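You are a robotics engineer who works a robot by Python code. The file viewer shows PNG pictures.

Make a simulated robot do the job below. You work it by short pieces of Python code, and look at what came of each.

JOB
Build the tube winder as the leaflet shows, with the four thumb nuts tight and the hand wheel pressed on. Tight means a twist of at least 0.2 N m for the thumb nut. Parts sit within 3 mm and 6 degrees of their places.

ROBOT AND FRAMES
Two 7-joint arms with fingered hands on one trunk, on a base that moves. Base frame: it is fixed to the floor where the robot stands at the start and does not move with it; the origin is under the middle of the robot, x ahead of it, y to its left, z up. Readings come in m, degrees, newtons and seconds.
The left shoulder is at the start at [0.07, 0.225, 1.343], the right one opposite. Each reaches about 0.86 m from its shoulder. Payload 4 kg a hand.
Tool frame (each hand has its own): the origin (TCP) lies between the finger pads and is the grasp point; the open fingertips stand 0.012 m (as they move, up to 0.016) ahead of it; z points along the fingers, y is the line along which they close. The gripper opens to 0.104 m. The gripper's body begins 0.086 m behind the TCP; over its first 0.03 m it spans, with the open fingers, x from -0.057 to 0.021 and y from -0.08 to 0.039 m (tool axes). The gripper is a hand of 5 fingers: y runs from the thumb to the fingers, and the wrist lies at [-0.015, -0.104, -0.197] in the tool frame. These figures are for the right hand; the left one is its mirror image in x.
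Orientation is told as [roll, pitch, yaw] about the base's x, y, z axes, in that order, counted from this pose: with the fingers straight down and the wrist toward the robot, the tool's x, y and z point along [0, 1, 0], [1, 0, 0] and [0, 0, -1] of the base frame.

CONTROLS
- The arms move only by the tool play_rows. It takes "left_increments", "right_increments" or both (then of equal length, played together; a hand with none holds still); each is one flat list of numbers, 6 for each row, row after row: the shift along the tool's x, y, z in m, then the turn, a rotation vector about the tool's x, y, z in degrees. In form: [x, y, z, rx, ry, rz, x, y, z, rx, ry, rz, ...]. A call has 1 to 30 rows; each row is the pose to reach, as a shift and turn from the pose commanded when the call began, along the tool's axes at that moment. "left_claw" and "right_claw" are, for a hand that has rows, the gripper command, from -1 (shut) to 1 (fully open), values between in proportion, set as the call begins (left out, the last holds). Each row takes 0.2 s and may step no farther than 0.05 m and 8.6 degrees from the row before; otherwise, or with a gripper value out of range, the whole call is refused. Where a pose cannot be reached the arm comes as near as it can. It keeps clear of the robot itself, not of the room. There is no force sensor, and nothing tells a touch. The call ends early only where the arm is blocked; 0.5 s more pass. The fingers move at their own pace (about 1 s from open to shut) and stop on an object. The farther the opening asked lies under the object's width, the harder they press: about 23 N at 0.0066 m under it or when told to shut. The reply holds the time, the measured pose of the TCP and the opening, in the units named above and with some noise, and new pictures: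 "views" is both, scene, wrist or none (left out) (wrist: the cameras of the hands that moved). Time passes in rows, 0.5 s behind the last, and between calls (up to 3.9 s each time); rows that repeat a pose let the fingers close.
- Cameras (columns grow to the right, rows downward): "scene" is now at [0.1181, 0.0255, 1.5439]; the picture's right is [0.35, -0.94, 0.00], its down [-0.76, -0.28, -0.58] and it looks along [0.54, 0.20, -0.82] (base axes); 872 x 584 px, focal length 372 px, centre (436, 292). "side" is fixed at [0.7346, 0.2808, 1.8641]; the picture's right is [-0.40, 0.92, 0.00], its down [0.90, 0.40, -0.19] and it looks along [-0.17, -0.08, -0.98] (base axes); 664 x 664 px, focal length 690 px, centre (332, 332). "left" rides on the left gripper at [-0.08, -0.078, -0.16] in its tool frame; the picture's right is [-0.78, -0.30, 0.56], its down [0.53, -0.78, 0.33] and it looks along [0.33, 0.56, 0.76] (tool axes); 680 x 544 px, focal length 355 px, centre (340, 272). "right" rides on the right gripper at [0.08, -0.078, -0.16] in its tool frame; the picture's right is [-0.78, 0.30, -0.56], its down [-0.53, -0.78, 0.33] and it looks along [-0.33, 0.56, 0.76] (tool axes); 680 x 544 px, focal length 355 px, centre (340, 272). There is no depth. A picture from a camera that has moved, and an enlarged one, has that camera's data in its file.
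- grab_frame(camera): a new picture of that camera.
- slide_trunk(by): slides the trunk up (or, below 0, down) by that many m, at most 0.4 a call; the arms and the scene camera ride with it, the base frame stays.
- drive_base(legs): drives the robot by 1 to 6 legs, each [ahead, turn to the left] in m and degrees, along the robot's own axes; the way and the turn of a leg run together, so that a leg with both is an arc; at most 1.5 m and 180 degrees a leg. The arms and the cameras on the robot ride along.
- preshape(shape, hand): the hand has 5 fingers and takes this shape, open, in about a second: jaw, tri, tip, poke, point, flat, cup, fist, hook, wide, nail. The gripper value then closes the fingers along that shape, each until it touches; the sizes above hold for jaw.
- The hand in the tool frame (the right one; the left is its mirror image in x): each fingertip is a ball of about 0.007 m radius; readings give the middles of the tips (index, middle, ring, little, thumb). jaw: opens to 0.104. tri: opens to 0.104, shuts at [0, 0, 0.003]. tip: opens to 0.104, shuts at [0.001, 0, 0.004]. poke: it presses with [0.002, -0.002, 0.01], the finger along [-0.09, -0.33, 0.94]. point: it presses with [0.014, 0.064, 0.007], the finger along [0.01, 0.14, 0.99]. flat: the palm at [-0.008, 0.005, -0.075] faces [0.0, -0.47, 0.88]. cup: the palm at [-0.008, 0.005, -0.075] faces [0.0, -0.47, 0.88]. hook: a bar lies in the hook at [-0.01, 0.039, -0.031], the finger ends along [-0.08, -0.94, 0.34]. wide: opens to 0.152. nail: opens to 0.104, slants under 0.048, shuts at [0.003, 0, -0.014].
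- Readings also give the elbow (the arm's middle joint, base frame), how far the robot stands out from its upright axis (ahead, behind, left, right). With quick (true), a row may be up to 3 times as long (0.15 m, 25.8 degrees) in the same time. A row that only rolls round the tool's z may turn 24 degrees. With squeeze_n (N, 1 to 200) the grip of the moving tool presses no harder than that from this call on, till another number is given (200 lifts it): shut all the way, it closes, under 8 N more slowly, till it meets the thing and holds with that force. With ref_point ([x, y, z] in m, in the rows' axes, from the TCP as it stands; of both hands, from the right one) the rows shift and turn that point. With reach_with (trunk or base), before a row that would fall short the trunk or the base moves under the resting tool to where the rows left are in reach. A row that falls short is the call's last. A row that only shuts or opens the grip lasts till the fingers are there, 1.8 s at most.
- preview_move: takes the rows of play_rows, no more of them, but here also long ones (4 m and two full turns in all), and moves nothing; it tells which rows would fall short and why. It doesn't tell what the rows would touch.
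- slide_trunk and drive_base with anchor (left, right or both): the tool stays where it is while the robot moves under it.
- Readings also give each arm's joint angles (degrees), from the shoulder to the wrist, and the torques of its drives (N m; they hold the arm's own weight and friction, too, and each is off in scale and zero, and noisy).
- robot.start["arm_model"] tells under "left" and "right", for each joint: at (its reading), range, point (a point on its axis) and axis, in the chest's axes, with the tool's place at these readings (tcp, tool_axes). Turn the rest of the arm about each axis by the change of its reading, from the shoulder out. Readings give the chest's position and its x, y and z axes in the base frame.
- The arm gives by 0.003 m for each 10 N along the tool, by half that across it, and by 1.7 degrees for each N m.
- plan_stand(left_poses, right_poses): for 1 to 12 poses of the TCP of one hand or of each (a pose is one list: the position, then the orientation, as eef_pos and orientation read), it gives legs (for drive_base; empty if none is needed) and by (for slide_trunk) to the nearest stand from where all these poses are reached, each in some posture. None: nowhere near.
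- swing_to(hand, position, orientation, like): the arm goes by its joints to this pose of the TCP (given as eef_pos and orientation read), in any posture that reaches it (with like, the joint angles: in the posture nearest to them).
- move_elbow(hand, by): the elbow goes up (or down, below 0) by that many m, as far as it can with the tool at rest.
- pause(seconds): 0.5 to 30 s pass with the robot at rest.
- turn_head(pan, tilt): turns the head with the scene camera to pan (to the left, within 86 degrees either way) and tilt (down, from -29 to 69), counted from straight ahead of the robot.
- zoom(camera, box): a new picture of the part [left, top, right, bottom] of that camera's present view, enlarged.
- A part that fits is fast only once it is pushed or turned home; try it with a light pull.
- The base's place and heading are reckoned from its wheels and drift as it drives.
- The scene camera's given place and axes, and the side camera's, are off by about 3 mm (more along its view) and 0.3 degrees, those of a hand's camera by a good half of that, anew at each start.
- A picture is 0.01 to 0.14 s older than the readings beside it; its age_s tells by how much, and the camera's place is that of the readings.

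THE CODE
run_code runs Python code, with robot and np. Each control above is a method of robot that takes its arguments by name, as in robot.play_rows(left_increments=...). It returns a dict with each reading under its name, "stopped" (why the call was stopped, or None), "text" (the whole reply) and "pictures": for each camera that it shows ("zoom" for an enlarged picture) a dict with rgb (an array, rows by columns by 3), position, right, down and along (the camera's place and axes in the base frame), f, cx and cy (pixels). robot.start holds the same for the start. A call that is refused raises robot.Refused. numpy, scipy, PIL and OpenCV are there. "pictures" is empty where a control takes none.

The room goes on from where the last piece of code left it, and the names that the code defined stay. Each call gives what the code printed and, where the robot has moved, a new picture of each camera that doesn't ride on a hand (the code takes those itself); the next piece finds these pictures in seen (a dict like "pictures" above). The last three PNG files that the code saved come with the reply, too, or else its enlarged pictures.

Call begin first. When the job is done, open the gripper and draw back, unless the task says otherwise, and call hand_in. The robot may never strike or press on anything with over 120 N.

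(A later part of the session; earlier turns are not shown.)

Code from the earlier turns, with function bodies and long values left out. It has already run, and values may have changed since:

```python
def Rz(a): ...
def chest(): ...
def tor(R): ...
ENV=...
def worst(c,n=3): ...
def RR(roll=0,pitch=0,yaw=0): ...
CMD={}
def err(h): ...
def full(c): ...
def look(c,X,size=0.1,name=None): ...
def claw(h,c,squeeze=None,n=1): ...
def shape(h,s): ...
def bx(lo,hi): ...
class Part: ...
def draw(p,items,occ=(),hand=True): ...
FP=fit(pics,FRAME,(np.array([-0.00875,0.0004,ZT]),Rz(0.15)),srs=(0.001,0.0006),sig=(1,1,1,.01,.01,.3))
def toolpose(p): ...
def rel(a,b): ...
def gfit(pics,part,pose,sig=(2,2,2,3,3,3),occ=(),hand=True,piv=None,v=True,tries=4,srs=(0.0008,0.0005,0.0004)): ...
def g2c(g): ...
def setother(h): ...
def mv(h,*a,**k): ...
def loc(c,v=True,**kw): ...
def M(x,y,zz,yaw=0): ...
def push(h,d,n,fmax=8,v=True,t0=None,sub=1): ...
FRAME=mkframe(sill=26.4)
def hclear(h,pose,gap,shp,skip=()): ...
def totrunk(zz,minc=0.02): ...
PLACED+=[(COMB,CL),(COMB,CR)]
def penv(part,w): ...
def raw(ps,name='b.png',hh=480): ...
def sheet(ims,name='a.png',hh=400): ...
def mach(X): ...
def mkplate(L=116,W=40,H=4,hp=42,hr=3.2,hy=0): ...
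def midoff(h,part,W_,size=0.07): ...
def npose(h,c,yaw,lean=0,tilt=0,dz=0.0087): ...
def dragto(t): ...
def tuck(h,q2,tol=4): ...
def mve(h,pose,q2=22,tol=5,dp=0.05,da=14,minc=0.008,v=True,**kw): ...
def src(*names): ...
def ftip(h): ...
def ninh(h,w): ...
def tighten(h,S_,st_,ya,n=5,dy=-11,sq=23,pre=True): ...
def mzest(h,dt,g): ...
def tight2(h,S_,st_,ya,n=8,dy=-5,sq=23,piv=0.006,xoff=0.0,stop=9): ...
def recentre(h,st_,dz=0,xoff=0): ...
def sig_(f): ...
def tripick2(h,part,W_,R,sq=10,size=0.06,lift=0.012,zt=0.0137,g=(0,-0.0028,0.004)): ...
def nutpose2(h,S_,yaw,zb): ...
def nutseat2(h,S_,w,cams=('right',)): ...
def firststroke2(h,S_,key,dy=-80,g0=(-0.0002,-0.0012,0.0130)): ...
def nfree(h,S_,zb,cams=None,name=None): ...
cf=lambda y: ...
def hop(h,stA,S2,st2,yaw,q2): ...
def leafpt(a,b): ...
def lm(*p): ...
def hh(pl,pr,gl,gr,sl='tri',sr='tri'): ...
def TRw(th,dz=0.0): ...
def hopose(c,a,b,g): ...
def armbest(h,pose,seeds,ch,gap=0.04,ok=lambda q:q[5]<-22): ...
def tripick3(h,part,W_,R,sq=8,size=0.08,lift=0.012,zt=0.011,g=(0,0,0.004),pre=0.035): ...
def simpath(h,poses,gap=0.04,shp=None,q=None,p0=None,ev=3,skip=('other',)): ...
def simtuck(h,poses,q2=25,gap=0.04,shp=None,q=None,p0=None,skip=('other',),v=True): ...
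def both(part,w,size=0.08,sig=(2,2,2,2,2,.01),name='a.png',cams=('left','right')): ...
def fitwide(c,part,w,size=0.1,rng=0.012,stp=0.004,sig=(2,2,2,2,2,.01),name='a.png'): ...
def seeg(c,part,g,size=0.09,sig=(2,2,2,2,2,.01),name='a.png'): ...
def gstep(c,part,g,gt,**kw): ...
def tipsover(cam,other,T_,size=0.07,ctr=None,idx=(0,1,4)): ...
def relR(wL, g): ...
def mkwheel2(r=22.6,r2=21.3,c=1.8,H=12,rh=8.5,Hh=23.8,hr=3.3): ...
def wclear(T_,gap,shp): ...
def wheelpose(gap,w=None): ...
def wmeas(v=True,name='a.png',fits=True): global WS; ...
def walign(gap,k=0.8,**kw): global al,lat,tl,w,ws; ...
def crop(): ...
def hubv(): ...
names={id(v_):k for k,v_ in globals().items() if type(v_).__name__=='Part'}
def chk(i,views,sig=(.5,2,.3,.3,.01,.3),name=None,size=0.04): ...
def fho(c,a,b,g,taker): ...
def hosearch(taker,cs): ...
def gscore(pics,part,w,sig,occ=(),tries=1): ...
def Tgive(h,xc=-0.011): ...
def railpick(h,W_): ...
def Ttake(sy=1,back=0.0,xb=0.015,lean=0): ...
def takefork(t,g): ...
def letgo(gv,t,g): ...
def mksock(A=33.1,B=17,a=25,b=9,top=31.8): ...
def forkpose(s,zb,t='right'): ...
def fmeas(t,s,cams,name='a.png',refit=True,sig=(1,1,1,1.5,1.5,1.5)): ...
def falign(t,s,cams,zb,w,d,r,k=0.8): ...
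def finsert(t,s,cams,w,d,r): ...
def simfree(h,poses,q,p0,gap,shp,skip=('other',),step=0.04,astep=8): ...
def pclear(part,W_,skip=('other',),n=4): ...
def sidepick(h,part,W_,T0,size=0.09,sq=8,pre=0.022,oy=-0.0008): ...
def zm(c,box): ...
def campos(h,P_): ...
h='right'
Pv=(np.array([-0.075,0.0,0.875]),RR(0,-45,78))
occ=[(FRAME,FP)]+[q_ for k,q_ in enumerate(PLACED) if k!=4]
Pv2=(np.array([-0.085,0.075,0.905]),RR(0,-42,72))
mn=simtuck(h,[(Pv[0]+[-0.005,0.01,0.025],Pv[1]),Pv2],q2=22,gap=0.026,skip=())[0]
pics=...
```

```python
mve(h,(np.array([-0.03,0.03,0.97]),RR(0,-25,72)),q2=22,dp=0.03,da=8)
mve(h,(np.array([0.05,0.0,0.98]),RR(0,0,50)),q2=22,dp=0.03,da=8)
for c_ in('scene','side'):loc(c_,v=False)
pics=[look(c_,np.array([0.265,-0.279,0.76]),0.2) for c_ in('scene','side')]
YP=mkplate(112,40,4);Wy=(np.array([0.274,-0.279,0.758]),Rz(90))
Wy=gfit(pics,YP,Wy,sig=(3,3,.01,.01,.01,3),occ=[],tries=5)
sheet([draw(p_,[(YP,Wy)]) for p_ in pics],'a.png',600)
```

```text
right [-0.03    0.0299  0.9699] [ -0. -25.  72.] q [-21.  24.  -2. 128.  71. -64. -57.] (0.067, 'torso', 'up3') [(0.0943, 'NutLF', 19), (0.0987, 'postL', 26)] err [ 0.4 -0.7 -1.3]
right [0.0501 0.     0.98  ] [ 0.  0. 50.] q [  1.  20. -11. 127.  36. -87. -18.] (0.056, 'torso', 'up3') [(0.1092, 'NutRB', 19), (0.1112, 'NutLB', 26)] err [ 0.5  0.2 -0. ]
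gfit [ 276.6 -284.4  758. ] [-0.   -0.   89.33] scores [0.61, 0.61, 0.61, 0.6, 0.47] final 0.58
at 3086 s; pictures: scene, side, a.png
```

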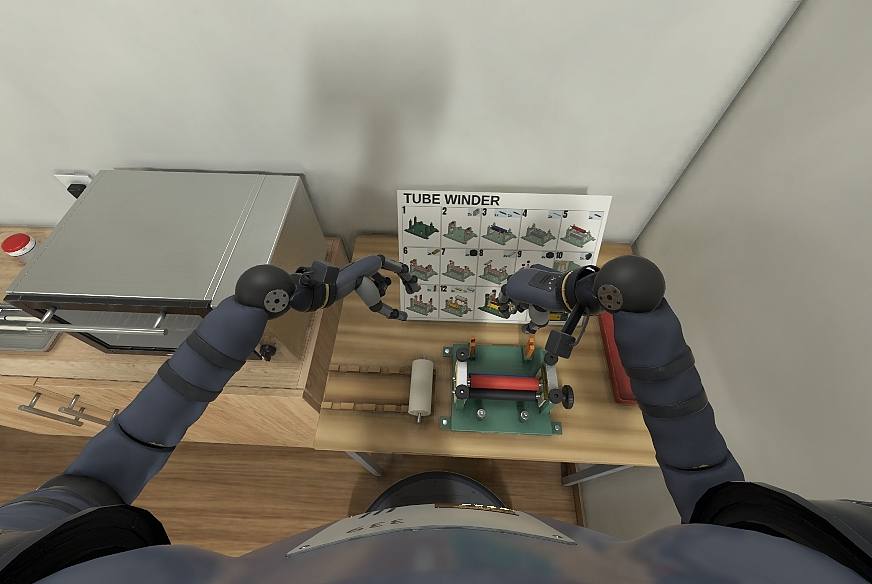

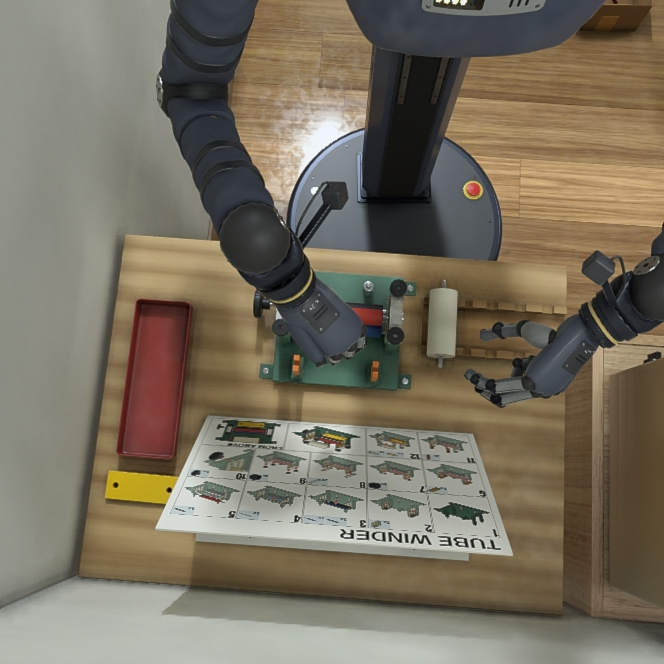

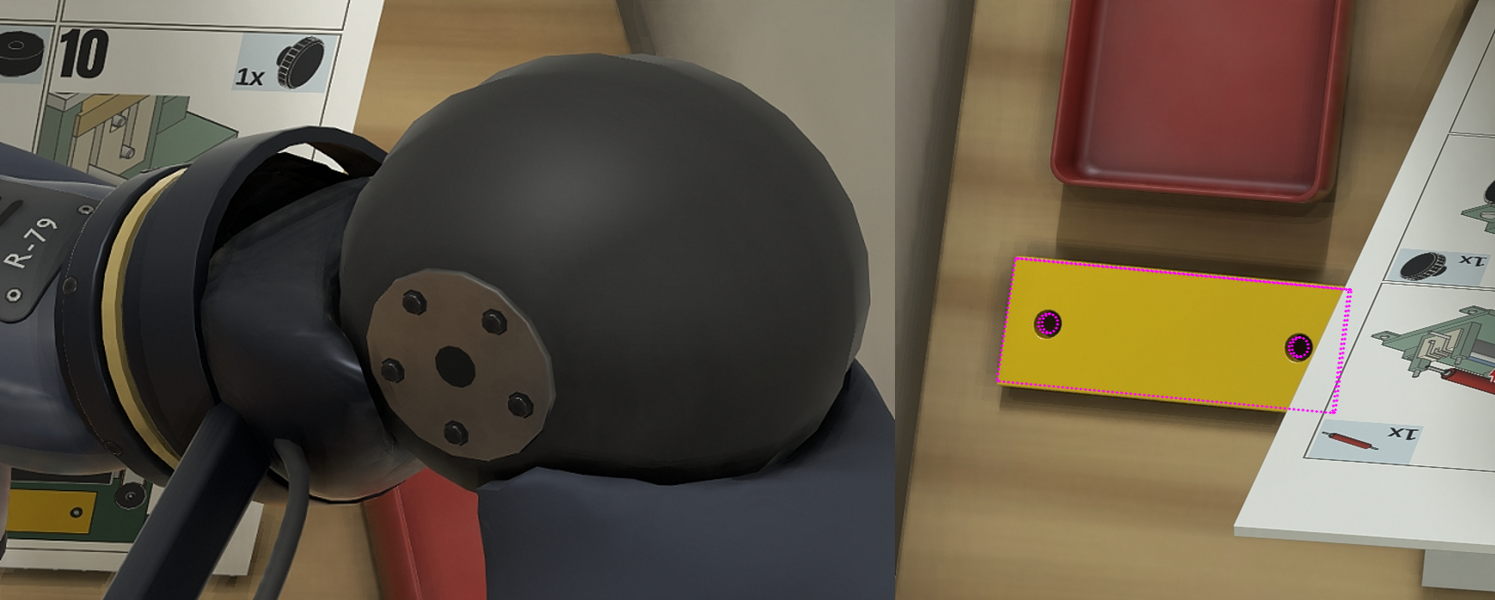

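```python
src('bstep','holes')
ENV['yplate']=penv(YP,Wy);ch=chest()
seeds=[[27,16,19,48,22,-45,-28],[20,20,10,70,20,-60,-20]]
for u_ in(0.2766,0.287,0.297,0.305):
  for tl in(0,-8,8):
    P_=npose('right',[u_,-0.2844,0.758],0,tilt=tl)
    print(u_,tl,tor(P_[1]).round(),worst(hclear('right',P_,0.047,'nail',('other','table','yplate')),3),[armbest('right',P_,seeds,(ch[0]+[0,0,dz],ch[1])) for dz in(-0.08,)])
print([ (names.get(id(p_)),mach(w_[0])) for p_,w_ in PLACED[2:6]])
```

```text
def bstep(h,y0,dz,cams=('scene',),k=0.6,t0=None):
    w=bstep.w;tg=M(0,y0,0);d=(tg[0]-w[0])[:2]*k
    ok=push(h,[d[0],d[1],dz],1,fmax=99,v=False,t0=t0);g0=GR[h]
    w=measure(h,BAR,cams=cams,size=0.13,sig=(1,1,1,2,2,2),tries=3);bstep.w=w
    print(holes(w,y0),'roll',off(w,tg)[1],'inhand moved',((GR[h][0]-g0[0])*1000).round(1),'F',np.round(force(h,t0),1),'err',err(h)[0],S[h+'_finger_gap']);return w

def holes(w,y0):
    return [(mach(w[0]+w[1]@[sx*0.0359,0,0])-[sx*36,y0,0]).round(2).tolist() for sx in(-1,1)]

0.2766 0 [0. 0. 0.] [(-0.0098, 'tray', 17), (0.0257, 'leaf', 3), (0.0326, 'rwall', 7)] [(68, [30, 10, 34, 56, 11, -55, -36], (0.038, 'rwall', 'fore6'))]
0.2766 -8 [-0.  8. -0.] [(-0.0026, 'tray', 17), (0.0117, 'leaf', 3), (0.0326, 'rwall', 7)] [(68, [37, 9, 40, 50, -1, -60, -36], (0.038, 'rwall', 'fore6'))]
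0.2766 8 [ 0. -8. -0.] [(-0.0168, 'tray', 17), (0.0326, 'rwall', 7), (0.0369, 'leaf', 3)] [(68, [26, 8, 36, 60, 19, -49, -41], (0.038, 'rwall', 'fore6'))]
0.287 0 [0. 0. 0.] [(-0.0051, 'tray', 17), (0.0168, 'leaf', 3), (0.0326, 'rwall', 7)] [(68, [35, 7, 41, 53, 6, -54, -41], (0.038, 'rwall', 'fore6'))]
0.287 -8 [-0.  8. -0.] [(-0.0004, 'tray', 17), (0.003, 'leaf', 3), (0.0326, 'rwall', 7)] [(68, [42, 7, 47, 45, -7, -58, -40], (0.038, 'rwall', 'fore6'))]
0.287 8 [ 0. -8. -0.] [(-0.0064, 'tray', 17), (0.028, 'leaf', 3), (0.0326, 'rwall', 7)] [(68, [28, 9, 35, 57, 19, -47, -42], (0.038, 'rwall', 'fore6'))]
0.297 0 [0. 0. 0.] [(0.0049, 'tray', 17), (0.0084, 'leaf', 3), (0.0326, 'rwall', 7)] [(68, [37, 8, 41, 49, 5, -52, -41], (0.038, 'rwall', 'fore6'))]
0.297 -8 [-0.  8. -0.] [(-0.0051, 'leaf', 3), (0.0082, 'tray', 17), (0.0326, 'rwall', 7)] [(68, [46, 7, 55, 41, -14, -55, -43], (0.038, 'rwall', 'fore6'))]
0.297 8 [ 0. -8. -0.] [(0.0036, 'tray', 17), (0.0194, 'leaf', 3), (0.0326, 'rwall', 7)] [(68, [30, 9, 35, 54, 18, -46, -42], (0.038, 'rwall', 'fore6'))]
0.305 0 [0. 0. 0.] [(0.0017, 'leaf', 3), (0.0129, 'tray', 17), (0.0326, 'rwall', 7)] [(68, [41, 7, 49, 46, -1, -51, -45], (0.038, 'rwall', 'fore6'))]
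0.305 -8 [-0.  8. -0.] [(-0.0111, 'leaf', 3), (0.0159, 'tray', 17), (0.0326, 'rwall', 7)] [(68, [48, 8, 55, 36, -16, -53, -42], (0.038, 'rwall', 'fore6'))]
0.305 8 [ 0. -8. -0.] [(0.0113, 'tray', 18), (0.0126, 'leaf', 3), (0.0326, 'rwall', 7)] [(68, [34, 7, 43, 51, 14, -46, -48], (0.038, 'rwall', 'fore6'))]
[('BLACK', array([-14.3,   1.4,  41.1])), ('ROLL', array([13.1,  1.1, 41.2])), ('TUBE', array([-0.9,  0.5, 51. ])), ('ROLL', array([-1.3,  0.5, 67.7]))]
at 3086 s; pictures: none, as the robot has not moved
```

```python
h='right'
mv(h,d=[0,0,0.02],v=False)
shape(h,'tri');print(claw(h,g2c(0.004),squeeze=4,n=4),ftip(h))
mv('left',d=[0,0.04,0.06],v=False)
totrunk(1.26)
setother(h)
Pd=(np.array([0.284,-0.286,0.758+0.004+0.011]),RR(0,0,0))
wayY=[(np.array([0.08,-0.12,0.92]),RR(0,0,15)),(np.array([0.13,-0.26,0.89]),RR(0,0,0)),(np.array([0.22,-0.286,0.83]),RR(0,0,0)),(Pd[0]+[0,0,0.03],Pd[1]),Pd]
print(simtuck(h,wayY,q2=12,gap=0.004,skip=('other','yplate','table')))
```

```text
0.0223 [[8.1, 43.6, 3.6], [-7.8, 9.9, 3.7], [-0.3, -10.3, 3.4]]
trunk by -0.08 (0.066, 'NutLB', 'hand26')
t 3097.9 chest [-0.3703  0.1114  1.2606] head 4.93 stopped None
left [0.0696 0.2275 0.9768] [-45.3  -0.3 -12.1] gap 0.0381 tri q [14.6, 39.7, -25.1, 119.1, 65.9, -57.1, 35.1] elb [-0.254  0.551  1.015]
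right [ 0.0488 -0.0005  0.9198] [-0.1  0.3 49.7] gap 0.0032 tri q [2.9, 19.7, -10.0, 129.2, 36.7, -90.8, -16.1] elb [-0.238 -0.213  0.954]
trunk stopped: None
[ 0.059 -0.04   0.92 ] [-1, 11, 1, 131, 29, -95, -19]  (0.057, 'torso') (0.032, 'torso') [(0.0454, 'NutRB', 19)]
[ 0.07 -0.08  0.92] [-2, 11, 6, 131, 25, -94, -14]  (0.032, 'torso') (0.032, 'torso') [(0.0396, 'NutRB', 19)]
[ 0.08 -0.12  0.92] [-3, 13, 10, 130, 22, -92, -6]  (0.032, 'torso') (0.04, 'torso') [(0.0548, 'NutRB', 19)]
[ 0.092 -0.155  0.913] [-2, 12, 16, 127, 22, -91, -10]  (0.044, 'torso') (0.036, 'torso') [(0.0796, 'NutRB', 19)]
[ 0.105 -0.19   0.905] [-1, 13, 19, 122, 23, -89, -11]  (0.041, 'torso') (0.041, 'torso') [(0.0874, 'leaf', 29)]
[ 0.118 -0.225  0.898] [2, 12, 24, 117, 22, -88, -14]  (0.046, 'torso') (0.039, 'torso') [(0.0804, 'leaf', 29)]
[ 0.13 -0.26  0.89] [5, 11, 29, 112, 21, -87, -17]  (0.045, 'torso') (0.039, 'torso') [(0.06, 'rwall', 7)]
[ 0.16  -0.269  0.87 ] [8, 12, 27, 104, 20, -82, -19]  (0.043, 'torso') (0.043, 'torso') [(0.0513, 'rwall', 7)]
[ 0.19  -0.277  0.85 ] [12, 13, 26, 95, 19, -77, -20]  (0.048, 'rwall') (0.048, 'rwall') [(0.0427, 'rwall', 7)]
[ 0.22  -0.286  0.83 ] [18, 12, 28, 85, 17, -72, -25]  (0.039, 'rwall') (0.039, 'rwall') [(0.034, 'rwall', 7)]
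[ 0.252 -0.286  0.816] [23, 13, 26, 75, 16, -67, -25]  (0.039, 'rwall') (0.039, 'rwall') [(0.0267, 'tray', 19)]
[ 0.284 -0.286  0.803] [30, 12, 28, 64, 13, -62, -29]  (0.039, 'rwall') (0.039, 'rwall') [(0.034, 'rwall', 7)]
[ 0.284 -0.286  0.773] [30, 12, 28, 58, 14, -57, -30]  (0.039, 'rwall') (0.039, 'rwall') [(0.0205, 'tray', 17)]
(0.0205, 13.062551581397145, array([ 29.5654,  12.2327,  27.8627,  58.375 ,  13.8299, -56.9139, -30.3879]))
at 3098 s; pictures: scene, side
```

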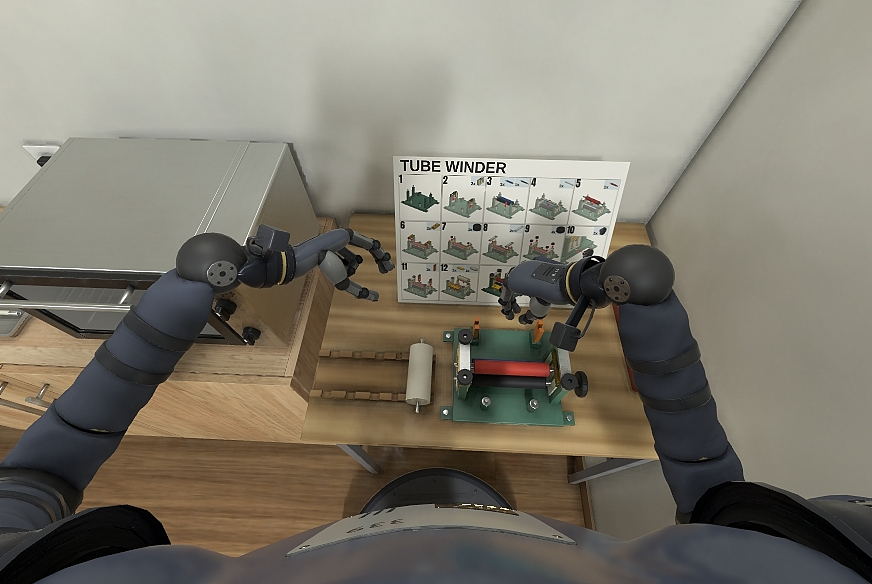

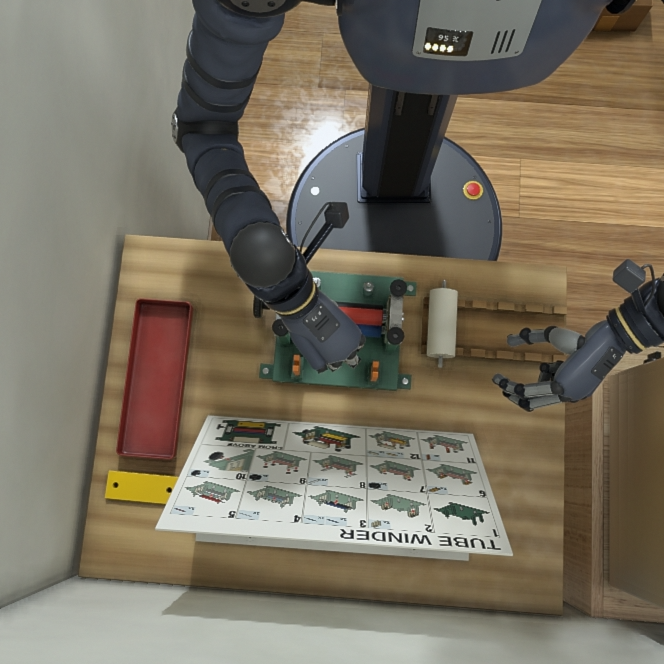

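```python
mve(h,wayY[0],q2=15,tol=4,dp=0.035,da=10)
mve(h,wayY[1],q2=14,tol=4,dp=0.025,da=5)
mve(h,(np.array([0.2,-0.28,0.845]),RR(0,0,0)),q2=13,tol=4,dp=0.03)
loc(h);print(ftip(h))
pics=[look(h,Wy[0],0.16),look('side',Wy[0],0.16)]
Wy2=gfit(pics,YP,Wy,sig=(3,3,.5,.01,.01,3),occ=[],tries=5)
sheet([draw(p_,[(YP,Wy2)]) for p_ in pics]+[full(h)['rgb']],'a.png',560)
```

```text
right [ 0.08   -0.1198  0.9201] [-0. -0. 15.] q [ -3.  16.   8. 130.  24. -90.  -4.] (0.048, 'torso', 'up3') [(0.055, 'NutRB', 19), (0.0586, 'postR', 19)] err [-0.2  0.7  0.6]
right [ 0.1302 -0.26    0.89  ] [-0. -0.  0.] q [  2.  16.  25. 112.  24. -84. -12.] (0.05, 'torso', 'up3') [(0.06, 'rwall', 7), (0.0863, 'leaf', 24)] err [ 0.4  0.8 -0.8]
right [ 0.2   -0.28   0.845] [ 0. -0. -0.] q [ 12.  18.  21.  92.  22. -73. -16.] (0.047, 'rwall', 'fore6') [(0.0399, 'rwall', 13), (0.052, 'tray', 33)] err [ 0.3 -0.3 -0.5]
loc right n 7 edges 0 d [ 0.09  0.82  1.01 -0.    0.08 -0.14]
[[8.7, 9.0, 4.1], [-7.8, 9.9, 3.7], [-0.3, -10.3, 3.4]]
gfit [ 275.7 -284.3  758.6] [-0.   -0.   89.38] scores [0.49, 0.49, 0.49, 0.49, 0.47] final 0.46
at 3113 s; pictures: scene, side, a.png
```

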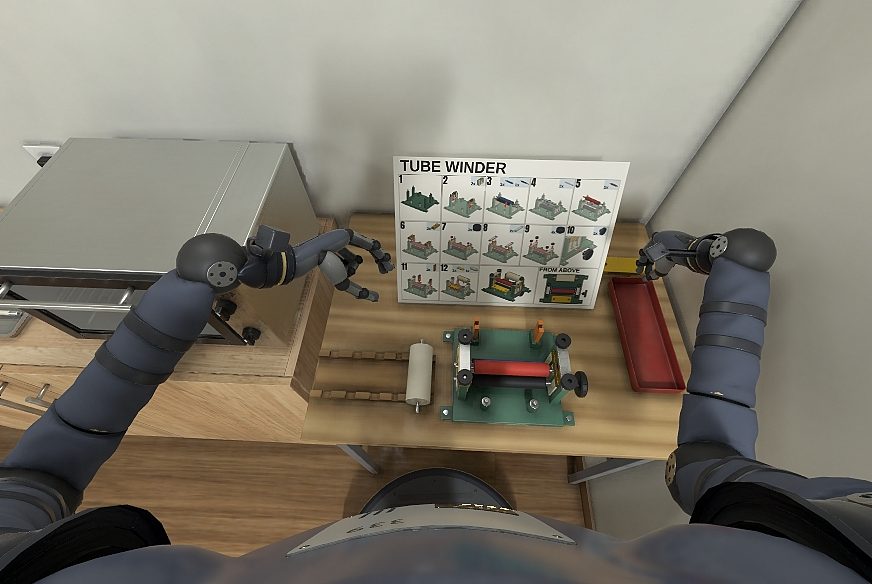

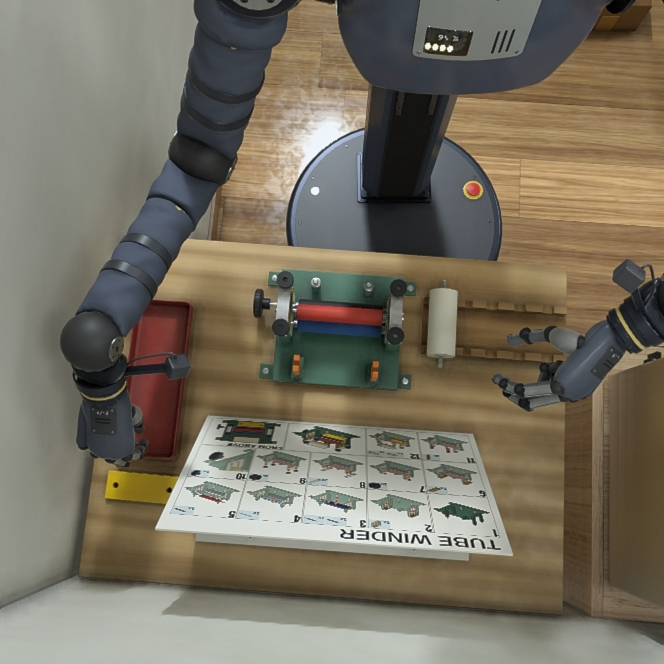

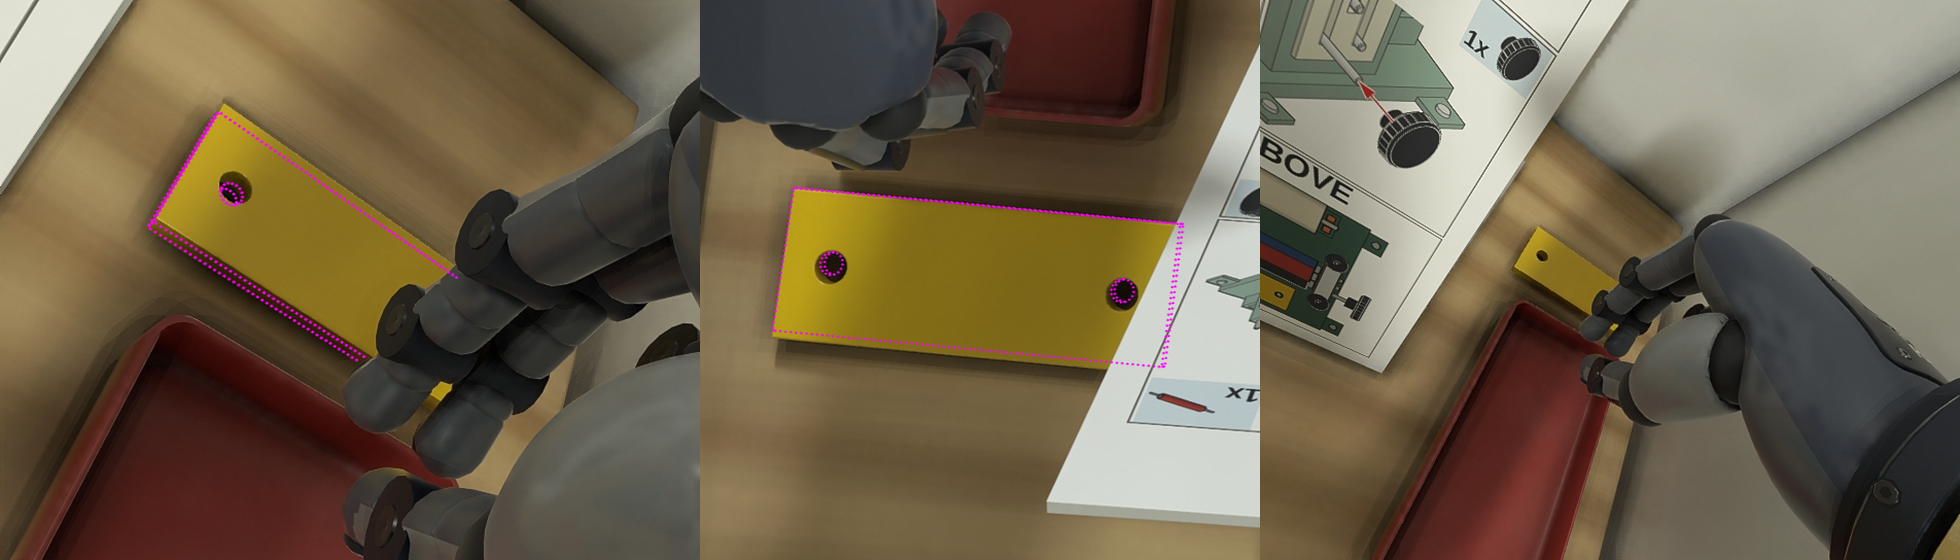

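```python
picsA=pics
mve(h,(np.array([0.262,-0.30,0.815]),RR(0,0,0)),q2=12,tol=4,dp=0.025)
loc(h);pB=look(h,Wy[0],0.15);pC=look(h,Wy[0]+[0,0.038,0],0.055)
YP=mkplate(112,42,6,42,4.2);Wy2=(np.array([0.2775,-0.2844,0.758]),Rz(89.4))
wB=gfit([pB,pC],YP,Wy2,sig=(3,3,1,.3,.3,1),occ=[],tries=5);wA=gfit([picsA[0]],YP,Wy2,sig=(3,3,1,.3,.3,1),occ=[],tries=5);wS=gfit([picsA[1]],YP,Wy2,sig=(3,3,.1,.01,.01,1),occ=[],tries=5)
sheet([draw(pB,[(YP,wB)]),draw(pC,[(YP,wB)]),draw(picsA[0],[(YP,wA)]),draw(picsA[1],[(YP,wS)])],'a.png',420)
raw([pC],'b.png',544)
```

```text
right [ 0.262  -0.3     0.8151] [ 0. -0. -0.] q [ 23.  20.  18.  71.  22. -64. -20.] (0.026, 'rwall', 'fore6') [(0.0199, 'rwall', 13), (0.0305, 'tray', 19)] err [-0.2 -0.4  0.6]
loc right n 0 edges 0 d [0. 0. 0. 0. 0. 0.]
gfit [ 277.6 -283.6  758.7] [ 0.1   0.06 89.26] scores [0.82, 0.82, 0.82, 0.82, 0.82] final 0.79
gfit [ 277.1 -284.1  758.1] [ 0.08  0.05 89.34] scores [0.82, 0.82, 0.82, 0.82, 0.82] final 0.78
gfit [ 276.7 -283.7  758. ] [ 0.   -0.   89.39] scores [0.74, 0.74, 0.74, 0.74, 0.74] final 0.73
at 3117 s; pictures: scene, side, a.png, b.png
```

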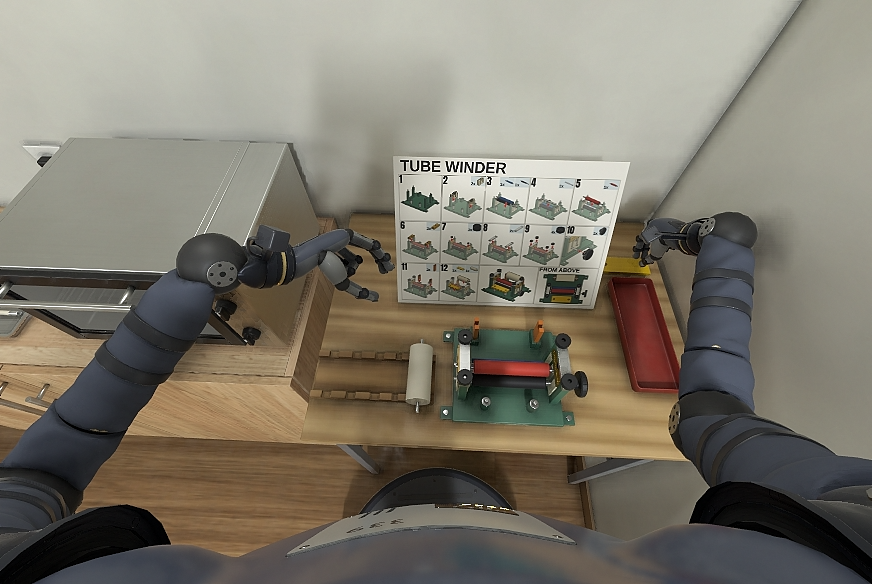

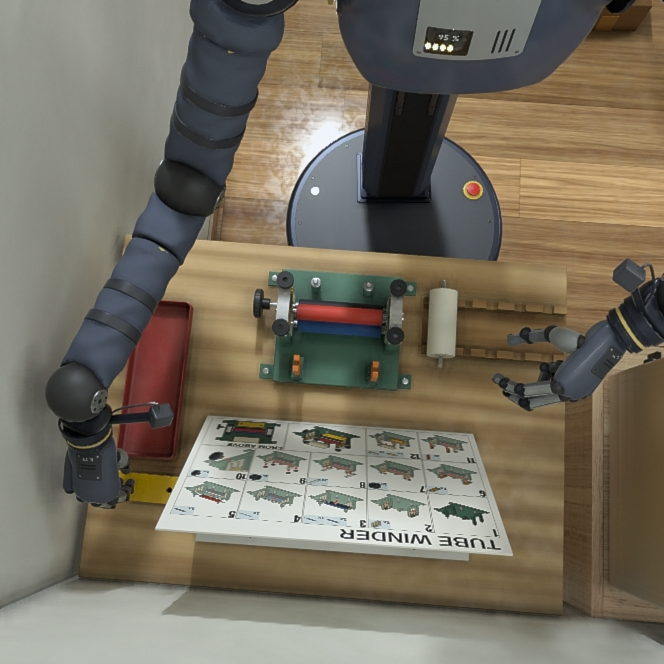

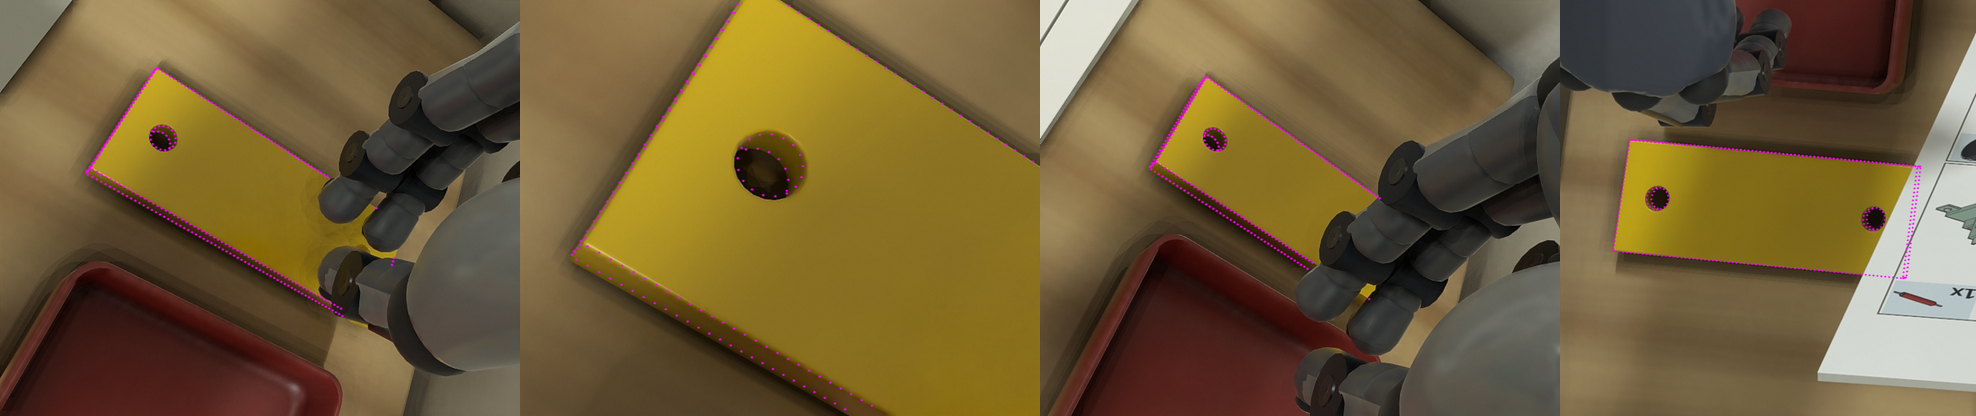

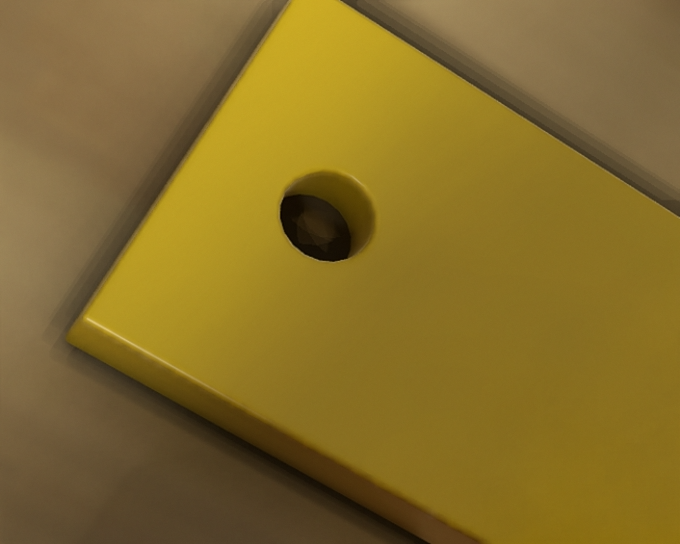

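```python
Wy=(np.array([0.2772,-0.2839,0.758]),Rz(89.35));ENV['yplate']=penv(YP,Wy)
for u_ in(0.298,0.300,0.302):
  for v_ in(-0.284,-0.290):
    for tl in(0,4):
      P_=npose('right',[u_,v_,0.758],0,tilt=tl);print(u_,v_,tl,worst(hclear('right',P_,0.048,'nail',('other','table','yplate')),3))
mv(h,np.array([0.285,-0.285,0.79]),RR(0,0,0),step=0.012,minc=0.005);tuck(h,14)
print(midoff(h,YP,Wy,size=0.15))
mv(h,d=[0,0,-0.010],free=False,check=False,v=False,step=0.005)
print(push(h,[0,0,-0.010],7,fmax=3.5))
```

```text
0.298 -0.284 0 [(0.0054, 'tray', 17), (0.0074, 'leaf', 3), (0.033, 'rwall', 7)]
0.298 -0.284 4 [(0.0046, 'tray', 17), (0.0133, 'leaf', 3), (0.033, 'rwall', 7)]
0.298 -0.29 0 [(0.0054, 'tray', 17), (0.0093, 'leaf', 3), (0.027, 'rwall', 7)]
0.298 -0.29 4 [(0.0046, 'tray', 17), (0.0149, 'leaf', 3), (0.027, 'rwall', 7)]
0.3 -0.284 0 [(0.0058, 'leaf', 3), (0.0074, 'tray', 17), (0.033, 'rwall', 7)]
0.3 -0.284 4 [(0.0066, 'tray', 17), (0.0116, 'leaf', 3), (0.033, 'rwall', 7)]
0.3 -0.29 0 [(0.0074, 'tray', 17), (0.0077, 'leaf', 3), (0.027, 'rwall', 7)]
0.3 -0.29 4 [(0.0066, 'tray', 17), (0.0133, 'leaf', 3), (0.027, 'rwall', 7)]
0.302 -0.284 0 [(0.0041, 'leaf', 3), (0.0094, 'tray', 17), (0.033, 'rwall', 7)]
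0.302 -0.284 4 [(0.0086, 'tray', 17), (0.0099, 'leaf', 3), (0.033, 'rwall', 7)]
0.302 -0.29 0 [(0.0062, 'leaf', 3), (0.0094, 'tray', 17), (0.027, 'rwall', 7)]
0.302 -0.29 4 [(0.0086, 'tray', 17), (0.0117, 'leaf', 3), (0.027, 'rwall', 7)]
right [ 0.2851 -0.2849  0.79  ] [ 0.  0. -0.] err [ 0.7  0.6 -0.2] [ 0.    0.2  -0.26] gap 0.0032 q [ 27  18  16  61  21 -58 -21] [(0.016, 'yplate', 'hand26'), (0.022, 'table', 'hand26')]
gfit [ 278.4 -283.8  758.5] [-0.03 -0.15 89.35] scores [0.84, 0.84, 0.84, 0.84, 0.84, 0.84] final 0.84
true-cmd [-0.4  0.7 -1.5]
mid-part [ 6.9  3.9 26.7] tool [  3.9   6.8 -26.7] [ 0.7  0.6 -0.2]
[0.0069 0.0039 0.0267]
1.4 [-0.0, 0.0, 0.0] [0.3, 0.4, 2.8]
2.9 [1.0, 0.1, 0.5] [0.9, 1.4, 2.6]
4.3 [3.1, -0.5, 1.1] [0.9, 1.5, 4.2]
5.7 [2.0, -0.3, 3.4] [1.1, 1.9, 5.8]
7.1 [6.1, 0.9, 4.8] [2.1, 1.0, 5.7]
contact at (np.float64(7.1), [6.1, 0.9, 4.8], [2.1, 1.0, 5.7])
False
at 3121 s; pictures: scene, side, a.png
```

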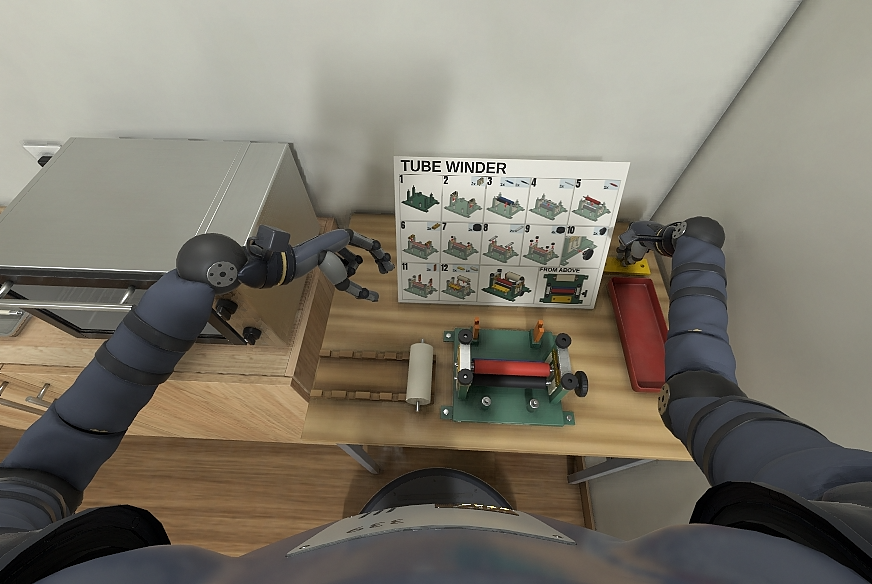

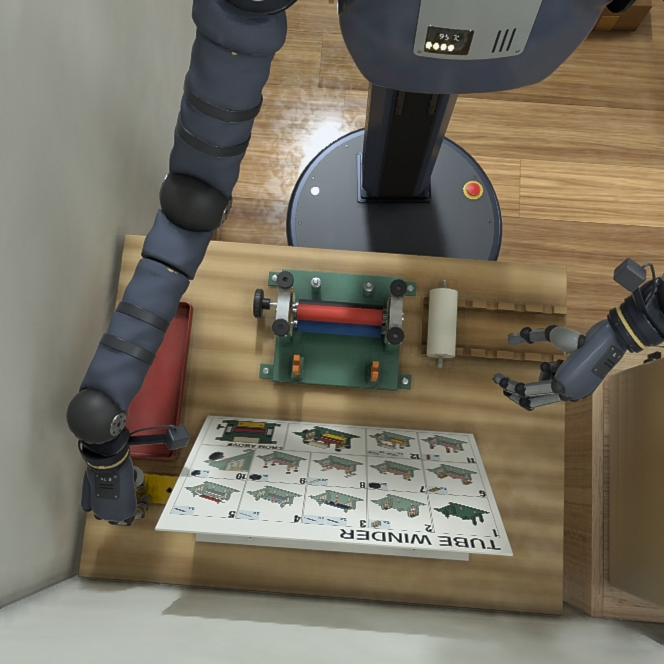

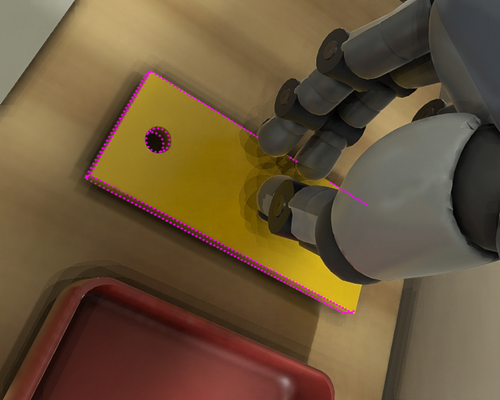

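```python
mv(h,d=[0,0,0.002],free=False,check=False,v=False)
print(worst(hclear(h,(CMD[h][0]+[0.024,-0.005,0.003],CMD[h][1]),0.004,'tri',('other','table','yplate')),3))
def ypl(name='a.png',W0=None,sig=(4,4,.1,.01,.01,3)):
    p_=look('side',W0[0],0.16);return gfit([p_],YP,W0,sig=sig,occ=[],tries=4)
g0=seeg(h,YP,rel(toolpose(full(h)),Wy),size=0.15,sig=(2,2,2,.5,.5,2),name=None)
for i in range(2):
    mv(h,d=[0.011,-0.0025,0],free=False,check=False,v=False,step=0.003)
    g0=seeg(h,YP,g0,size=0.15,sig=(3,3,1,.5,.5,3));print(err(h)[0],ftip(h))
```

```text
[(0.0113, 'leaf', 3), (0.0301, 'rwall', 13), (0.0459, 'tray', 17)]
gfit [ 277.8 -282.6  757.5] [ 0.06  0.02 89.19] scores [0.83, 0.83, 0.83, 0.83, 0.83] final 0.83
right [ 0.3 -9.5 20.5] [ 0.001  0.006 -1.   ] [1.    0.009 0.001]
gfit [ 284.8 -286.9  759.8] [ 0.35  0.08 88.93] scores [0.81, 0.81, 0.81, 0.81, 0.81] final 0.81
right [  0.4 -13.4  19.9] [-0.001  0.008 -1.   ] [ 1.     0.013 -0.001]
[ 0.2 -0.3  5.2] [[8.7, 9.0, 4.1], [-8.8, 9.4, 4.2], [-1.6, -9.4, 3.0]]
gfit [ 292.4 -286.   759.8] [ 0.39 -0.16 89.14] scores [0.83, 0.83, 0.83, 0.83, 0.83] final 0.83
right [  3.5 -16.8  19.5] [-0.003  0.01  -1.   ] [ 1.     0.012 -0.003]
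[ 1.1 -1.4  3.8] [[8.7, 9.0, 4.1], [-8.8, 9.4, 4.2], [1.2, -7.4, 2.6]]
at 3125 s; pictures: scene, side, a.png
```

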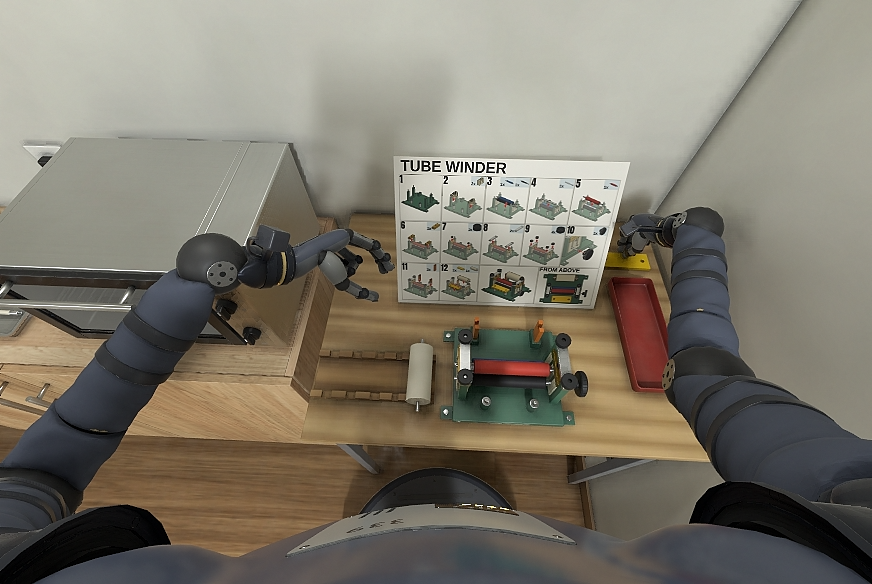

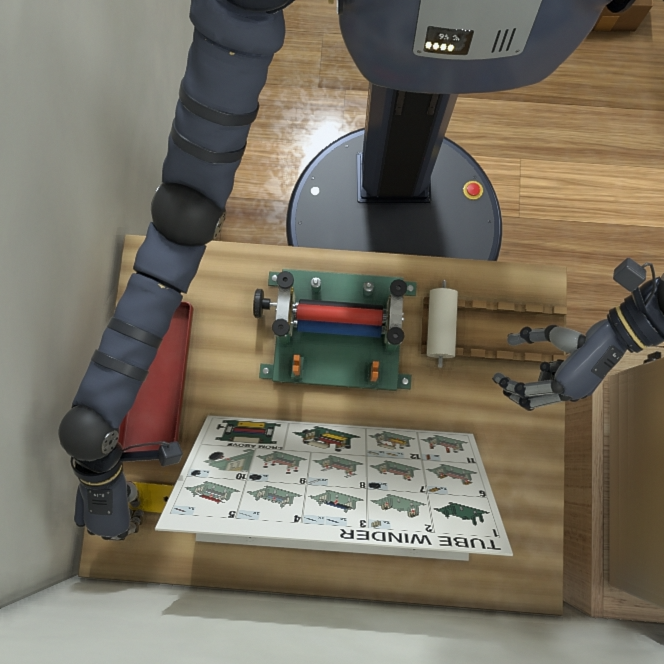

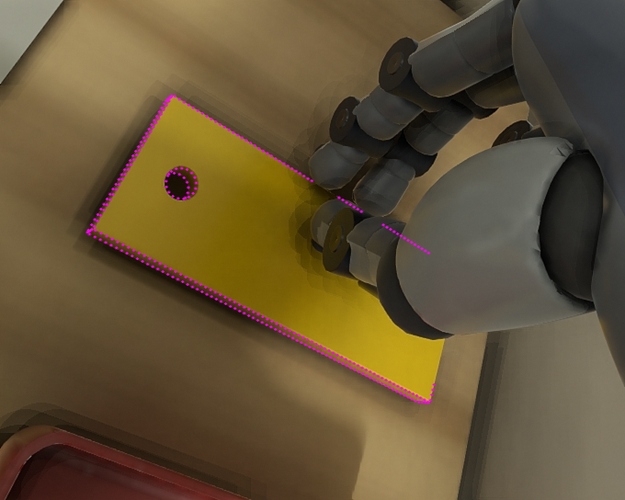

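```python
mv(h,d=[0,0,0.009],free=False,check=False,v=False,step=0.005)
mv(h,d=[-0.016,0.003,0],free=False,check=False,v=False,step=0.008)
mv(h,d=[0,0,-0.009],free=False,check=False,v=False,step=0.003)
g0=seeg(h,YP,(g0[0]+[-0.003,0.016,0],g0[1]),size=0.15,sig=(3,3,1,.5,.5,3),name=None)
mv(h,d=[0.011,-0.003,0],free=False,check=False,v=False,step=0.002)
g0=seeg(h,YP,g0,size=0.15,sig=(3,3,1,.5,.5,3),name=None);print(err(h)[0],ftip(h))
mv(h,d=[0,0,0.012],free=False,check=False,v=False,step=0.005)
mve(h,(np.array([0.19,-0.28,0.85]),RR(0,0,0)),q2=14,dp=0.03)
loc('side',v=False);Wy=ypl(W0=(np.array([0.30,-0.287,0.758]),Rz(89.2)));ENV['yplate']=penv(YP,Wy)
sheet([draw(look('side',Wy[0],0.2),[(YP,Wy)]),draw(look('right',Wy[0],0.2),[(YP,Wy)])],'a.png',500)
```

```text
gfit [ 290.1 -287.7  760.5] [ 0.64 -0.06 89.13] scores [0.81, 0.81, 0.81, 0.81, 0.81] final 0.8
right [ 0.1 -1.4 19.6] [-0.003  0.013 -1.   ] [ 1.     0.011 -0.003]
gfit [ 300.4 -288.   759. ] [ 0.34 -0.36 88.5 ] scores [0.8, 0.8, 0.8, 0.8, 0.8] final 0.79
right [ 0.9 -3.6 19. ] [-0.007  0.01  -1.   ] [ 1.     0.022 -0.006]
[1.5 0.7 4. ] [[8.7, 5.9, 2.9], [-9.8, 6.8, 3.1], [0.0, -5.7, 0.8]]
right [ 0.1898 -0.2801  0.85  ] [-0. -0.  0.] q [ 10.  18.  22.  94.  23. -74. -16.] (0.045, 'rwall', 'fore6') [(0.0399, 'rwall', 7), (0.057, 'tray', 26)] err [-1.4 -0.7 -0.2]
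gfit [ 299.6 -288.9  758. ] [-0.    0.   88.72] scores [0.7, 0.7, 0.7, 0.7] final 0.7
at 3136 s; pictures: scene, side, a.png
```

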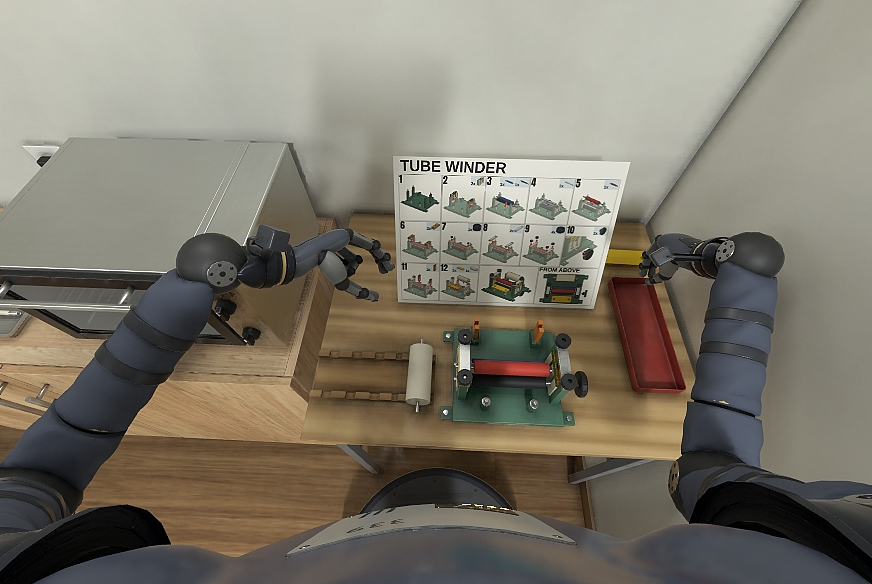

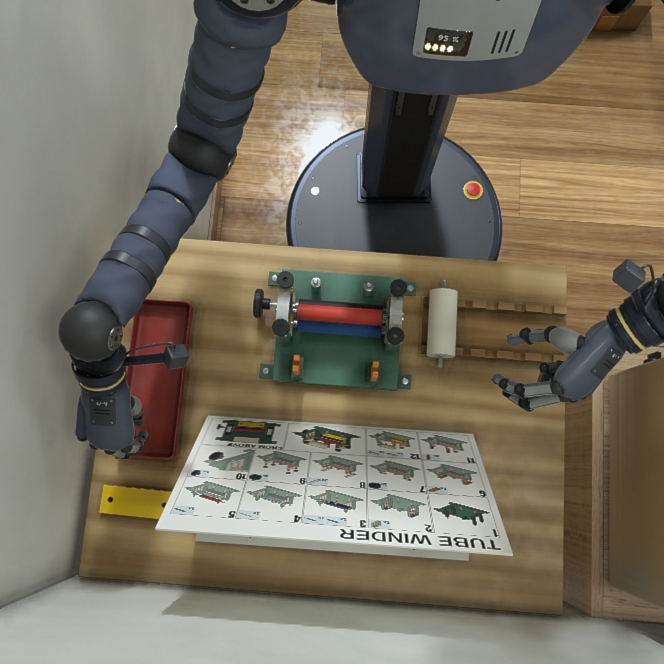

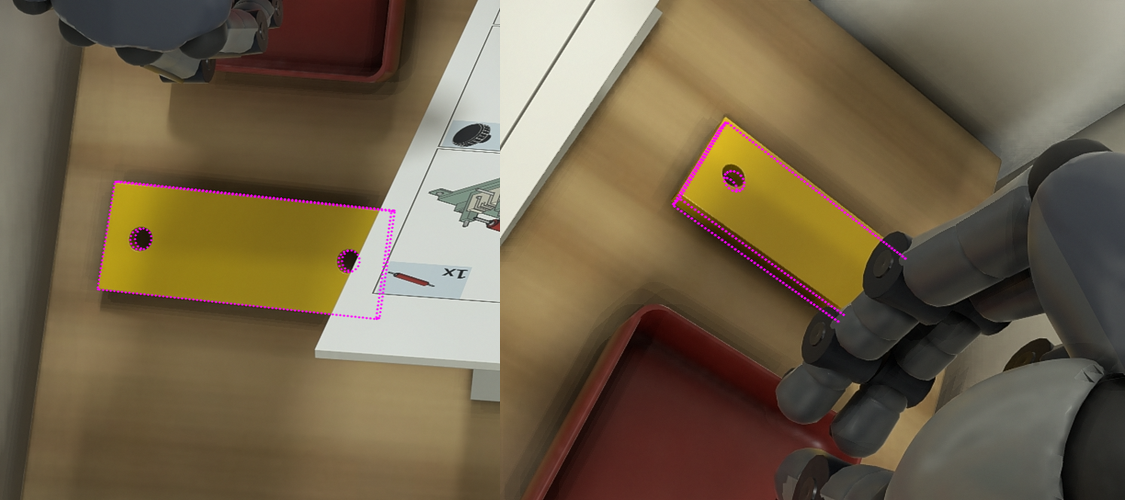

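```python
shape(h,'nail');print(claw(h,g2c(0.0478),squeeze=5,n=5),ftip(h))
def mktray(L=251,W=93,H=23,t=3):return Part([bx([-L/2,-W/2,0],[L/2,W/2,H])],[bx([-L/2+t,-W/2+t,2],[L/2-t,W/2-t,H+0.001])])
TRAYP=mktray();WTr=(np.array([0.1055,-0.2835,0.758]),Rz(0))
for c_ in('scene','side','right'):loc(c_,v=False)
pics=[look('side',np.array([0.105,-0.2835,0.78]),0.32),look('scene',np.array([0.105,-0.2835,0.78]),0.3),look('right',np.array([0.19,-0.2835,0.78]),0.16)]
sheet([draw(p_,[(TRAYP,WTr)]) for p_ in pics],'a.png',600)
```

```text
0.0488 [[1.5, 30.6, -14.4], [-9.0, -3.3, -47.5], [1.3, -30.3, -14.3]]
at 3140 s; pictures: scene, side, a.png
```

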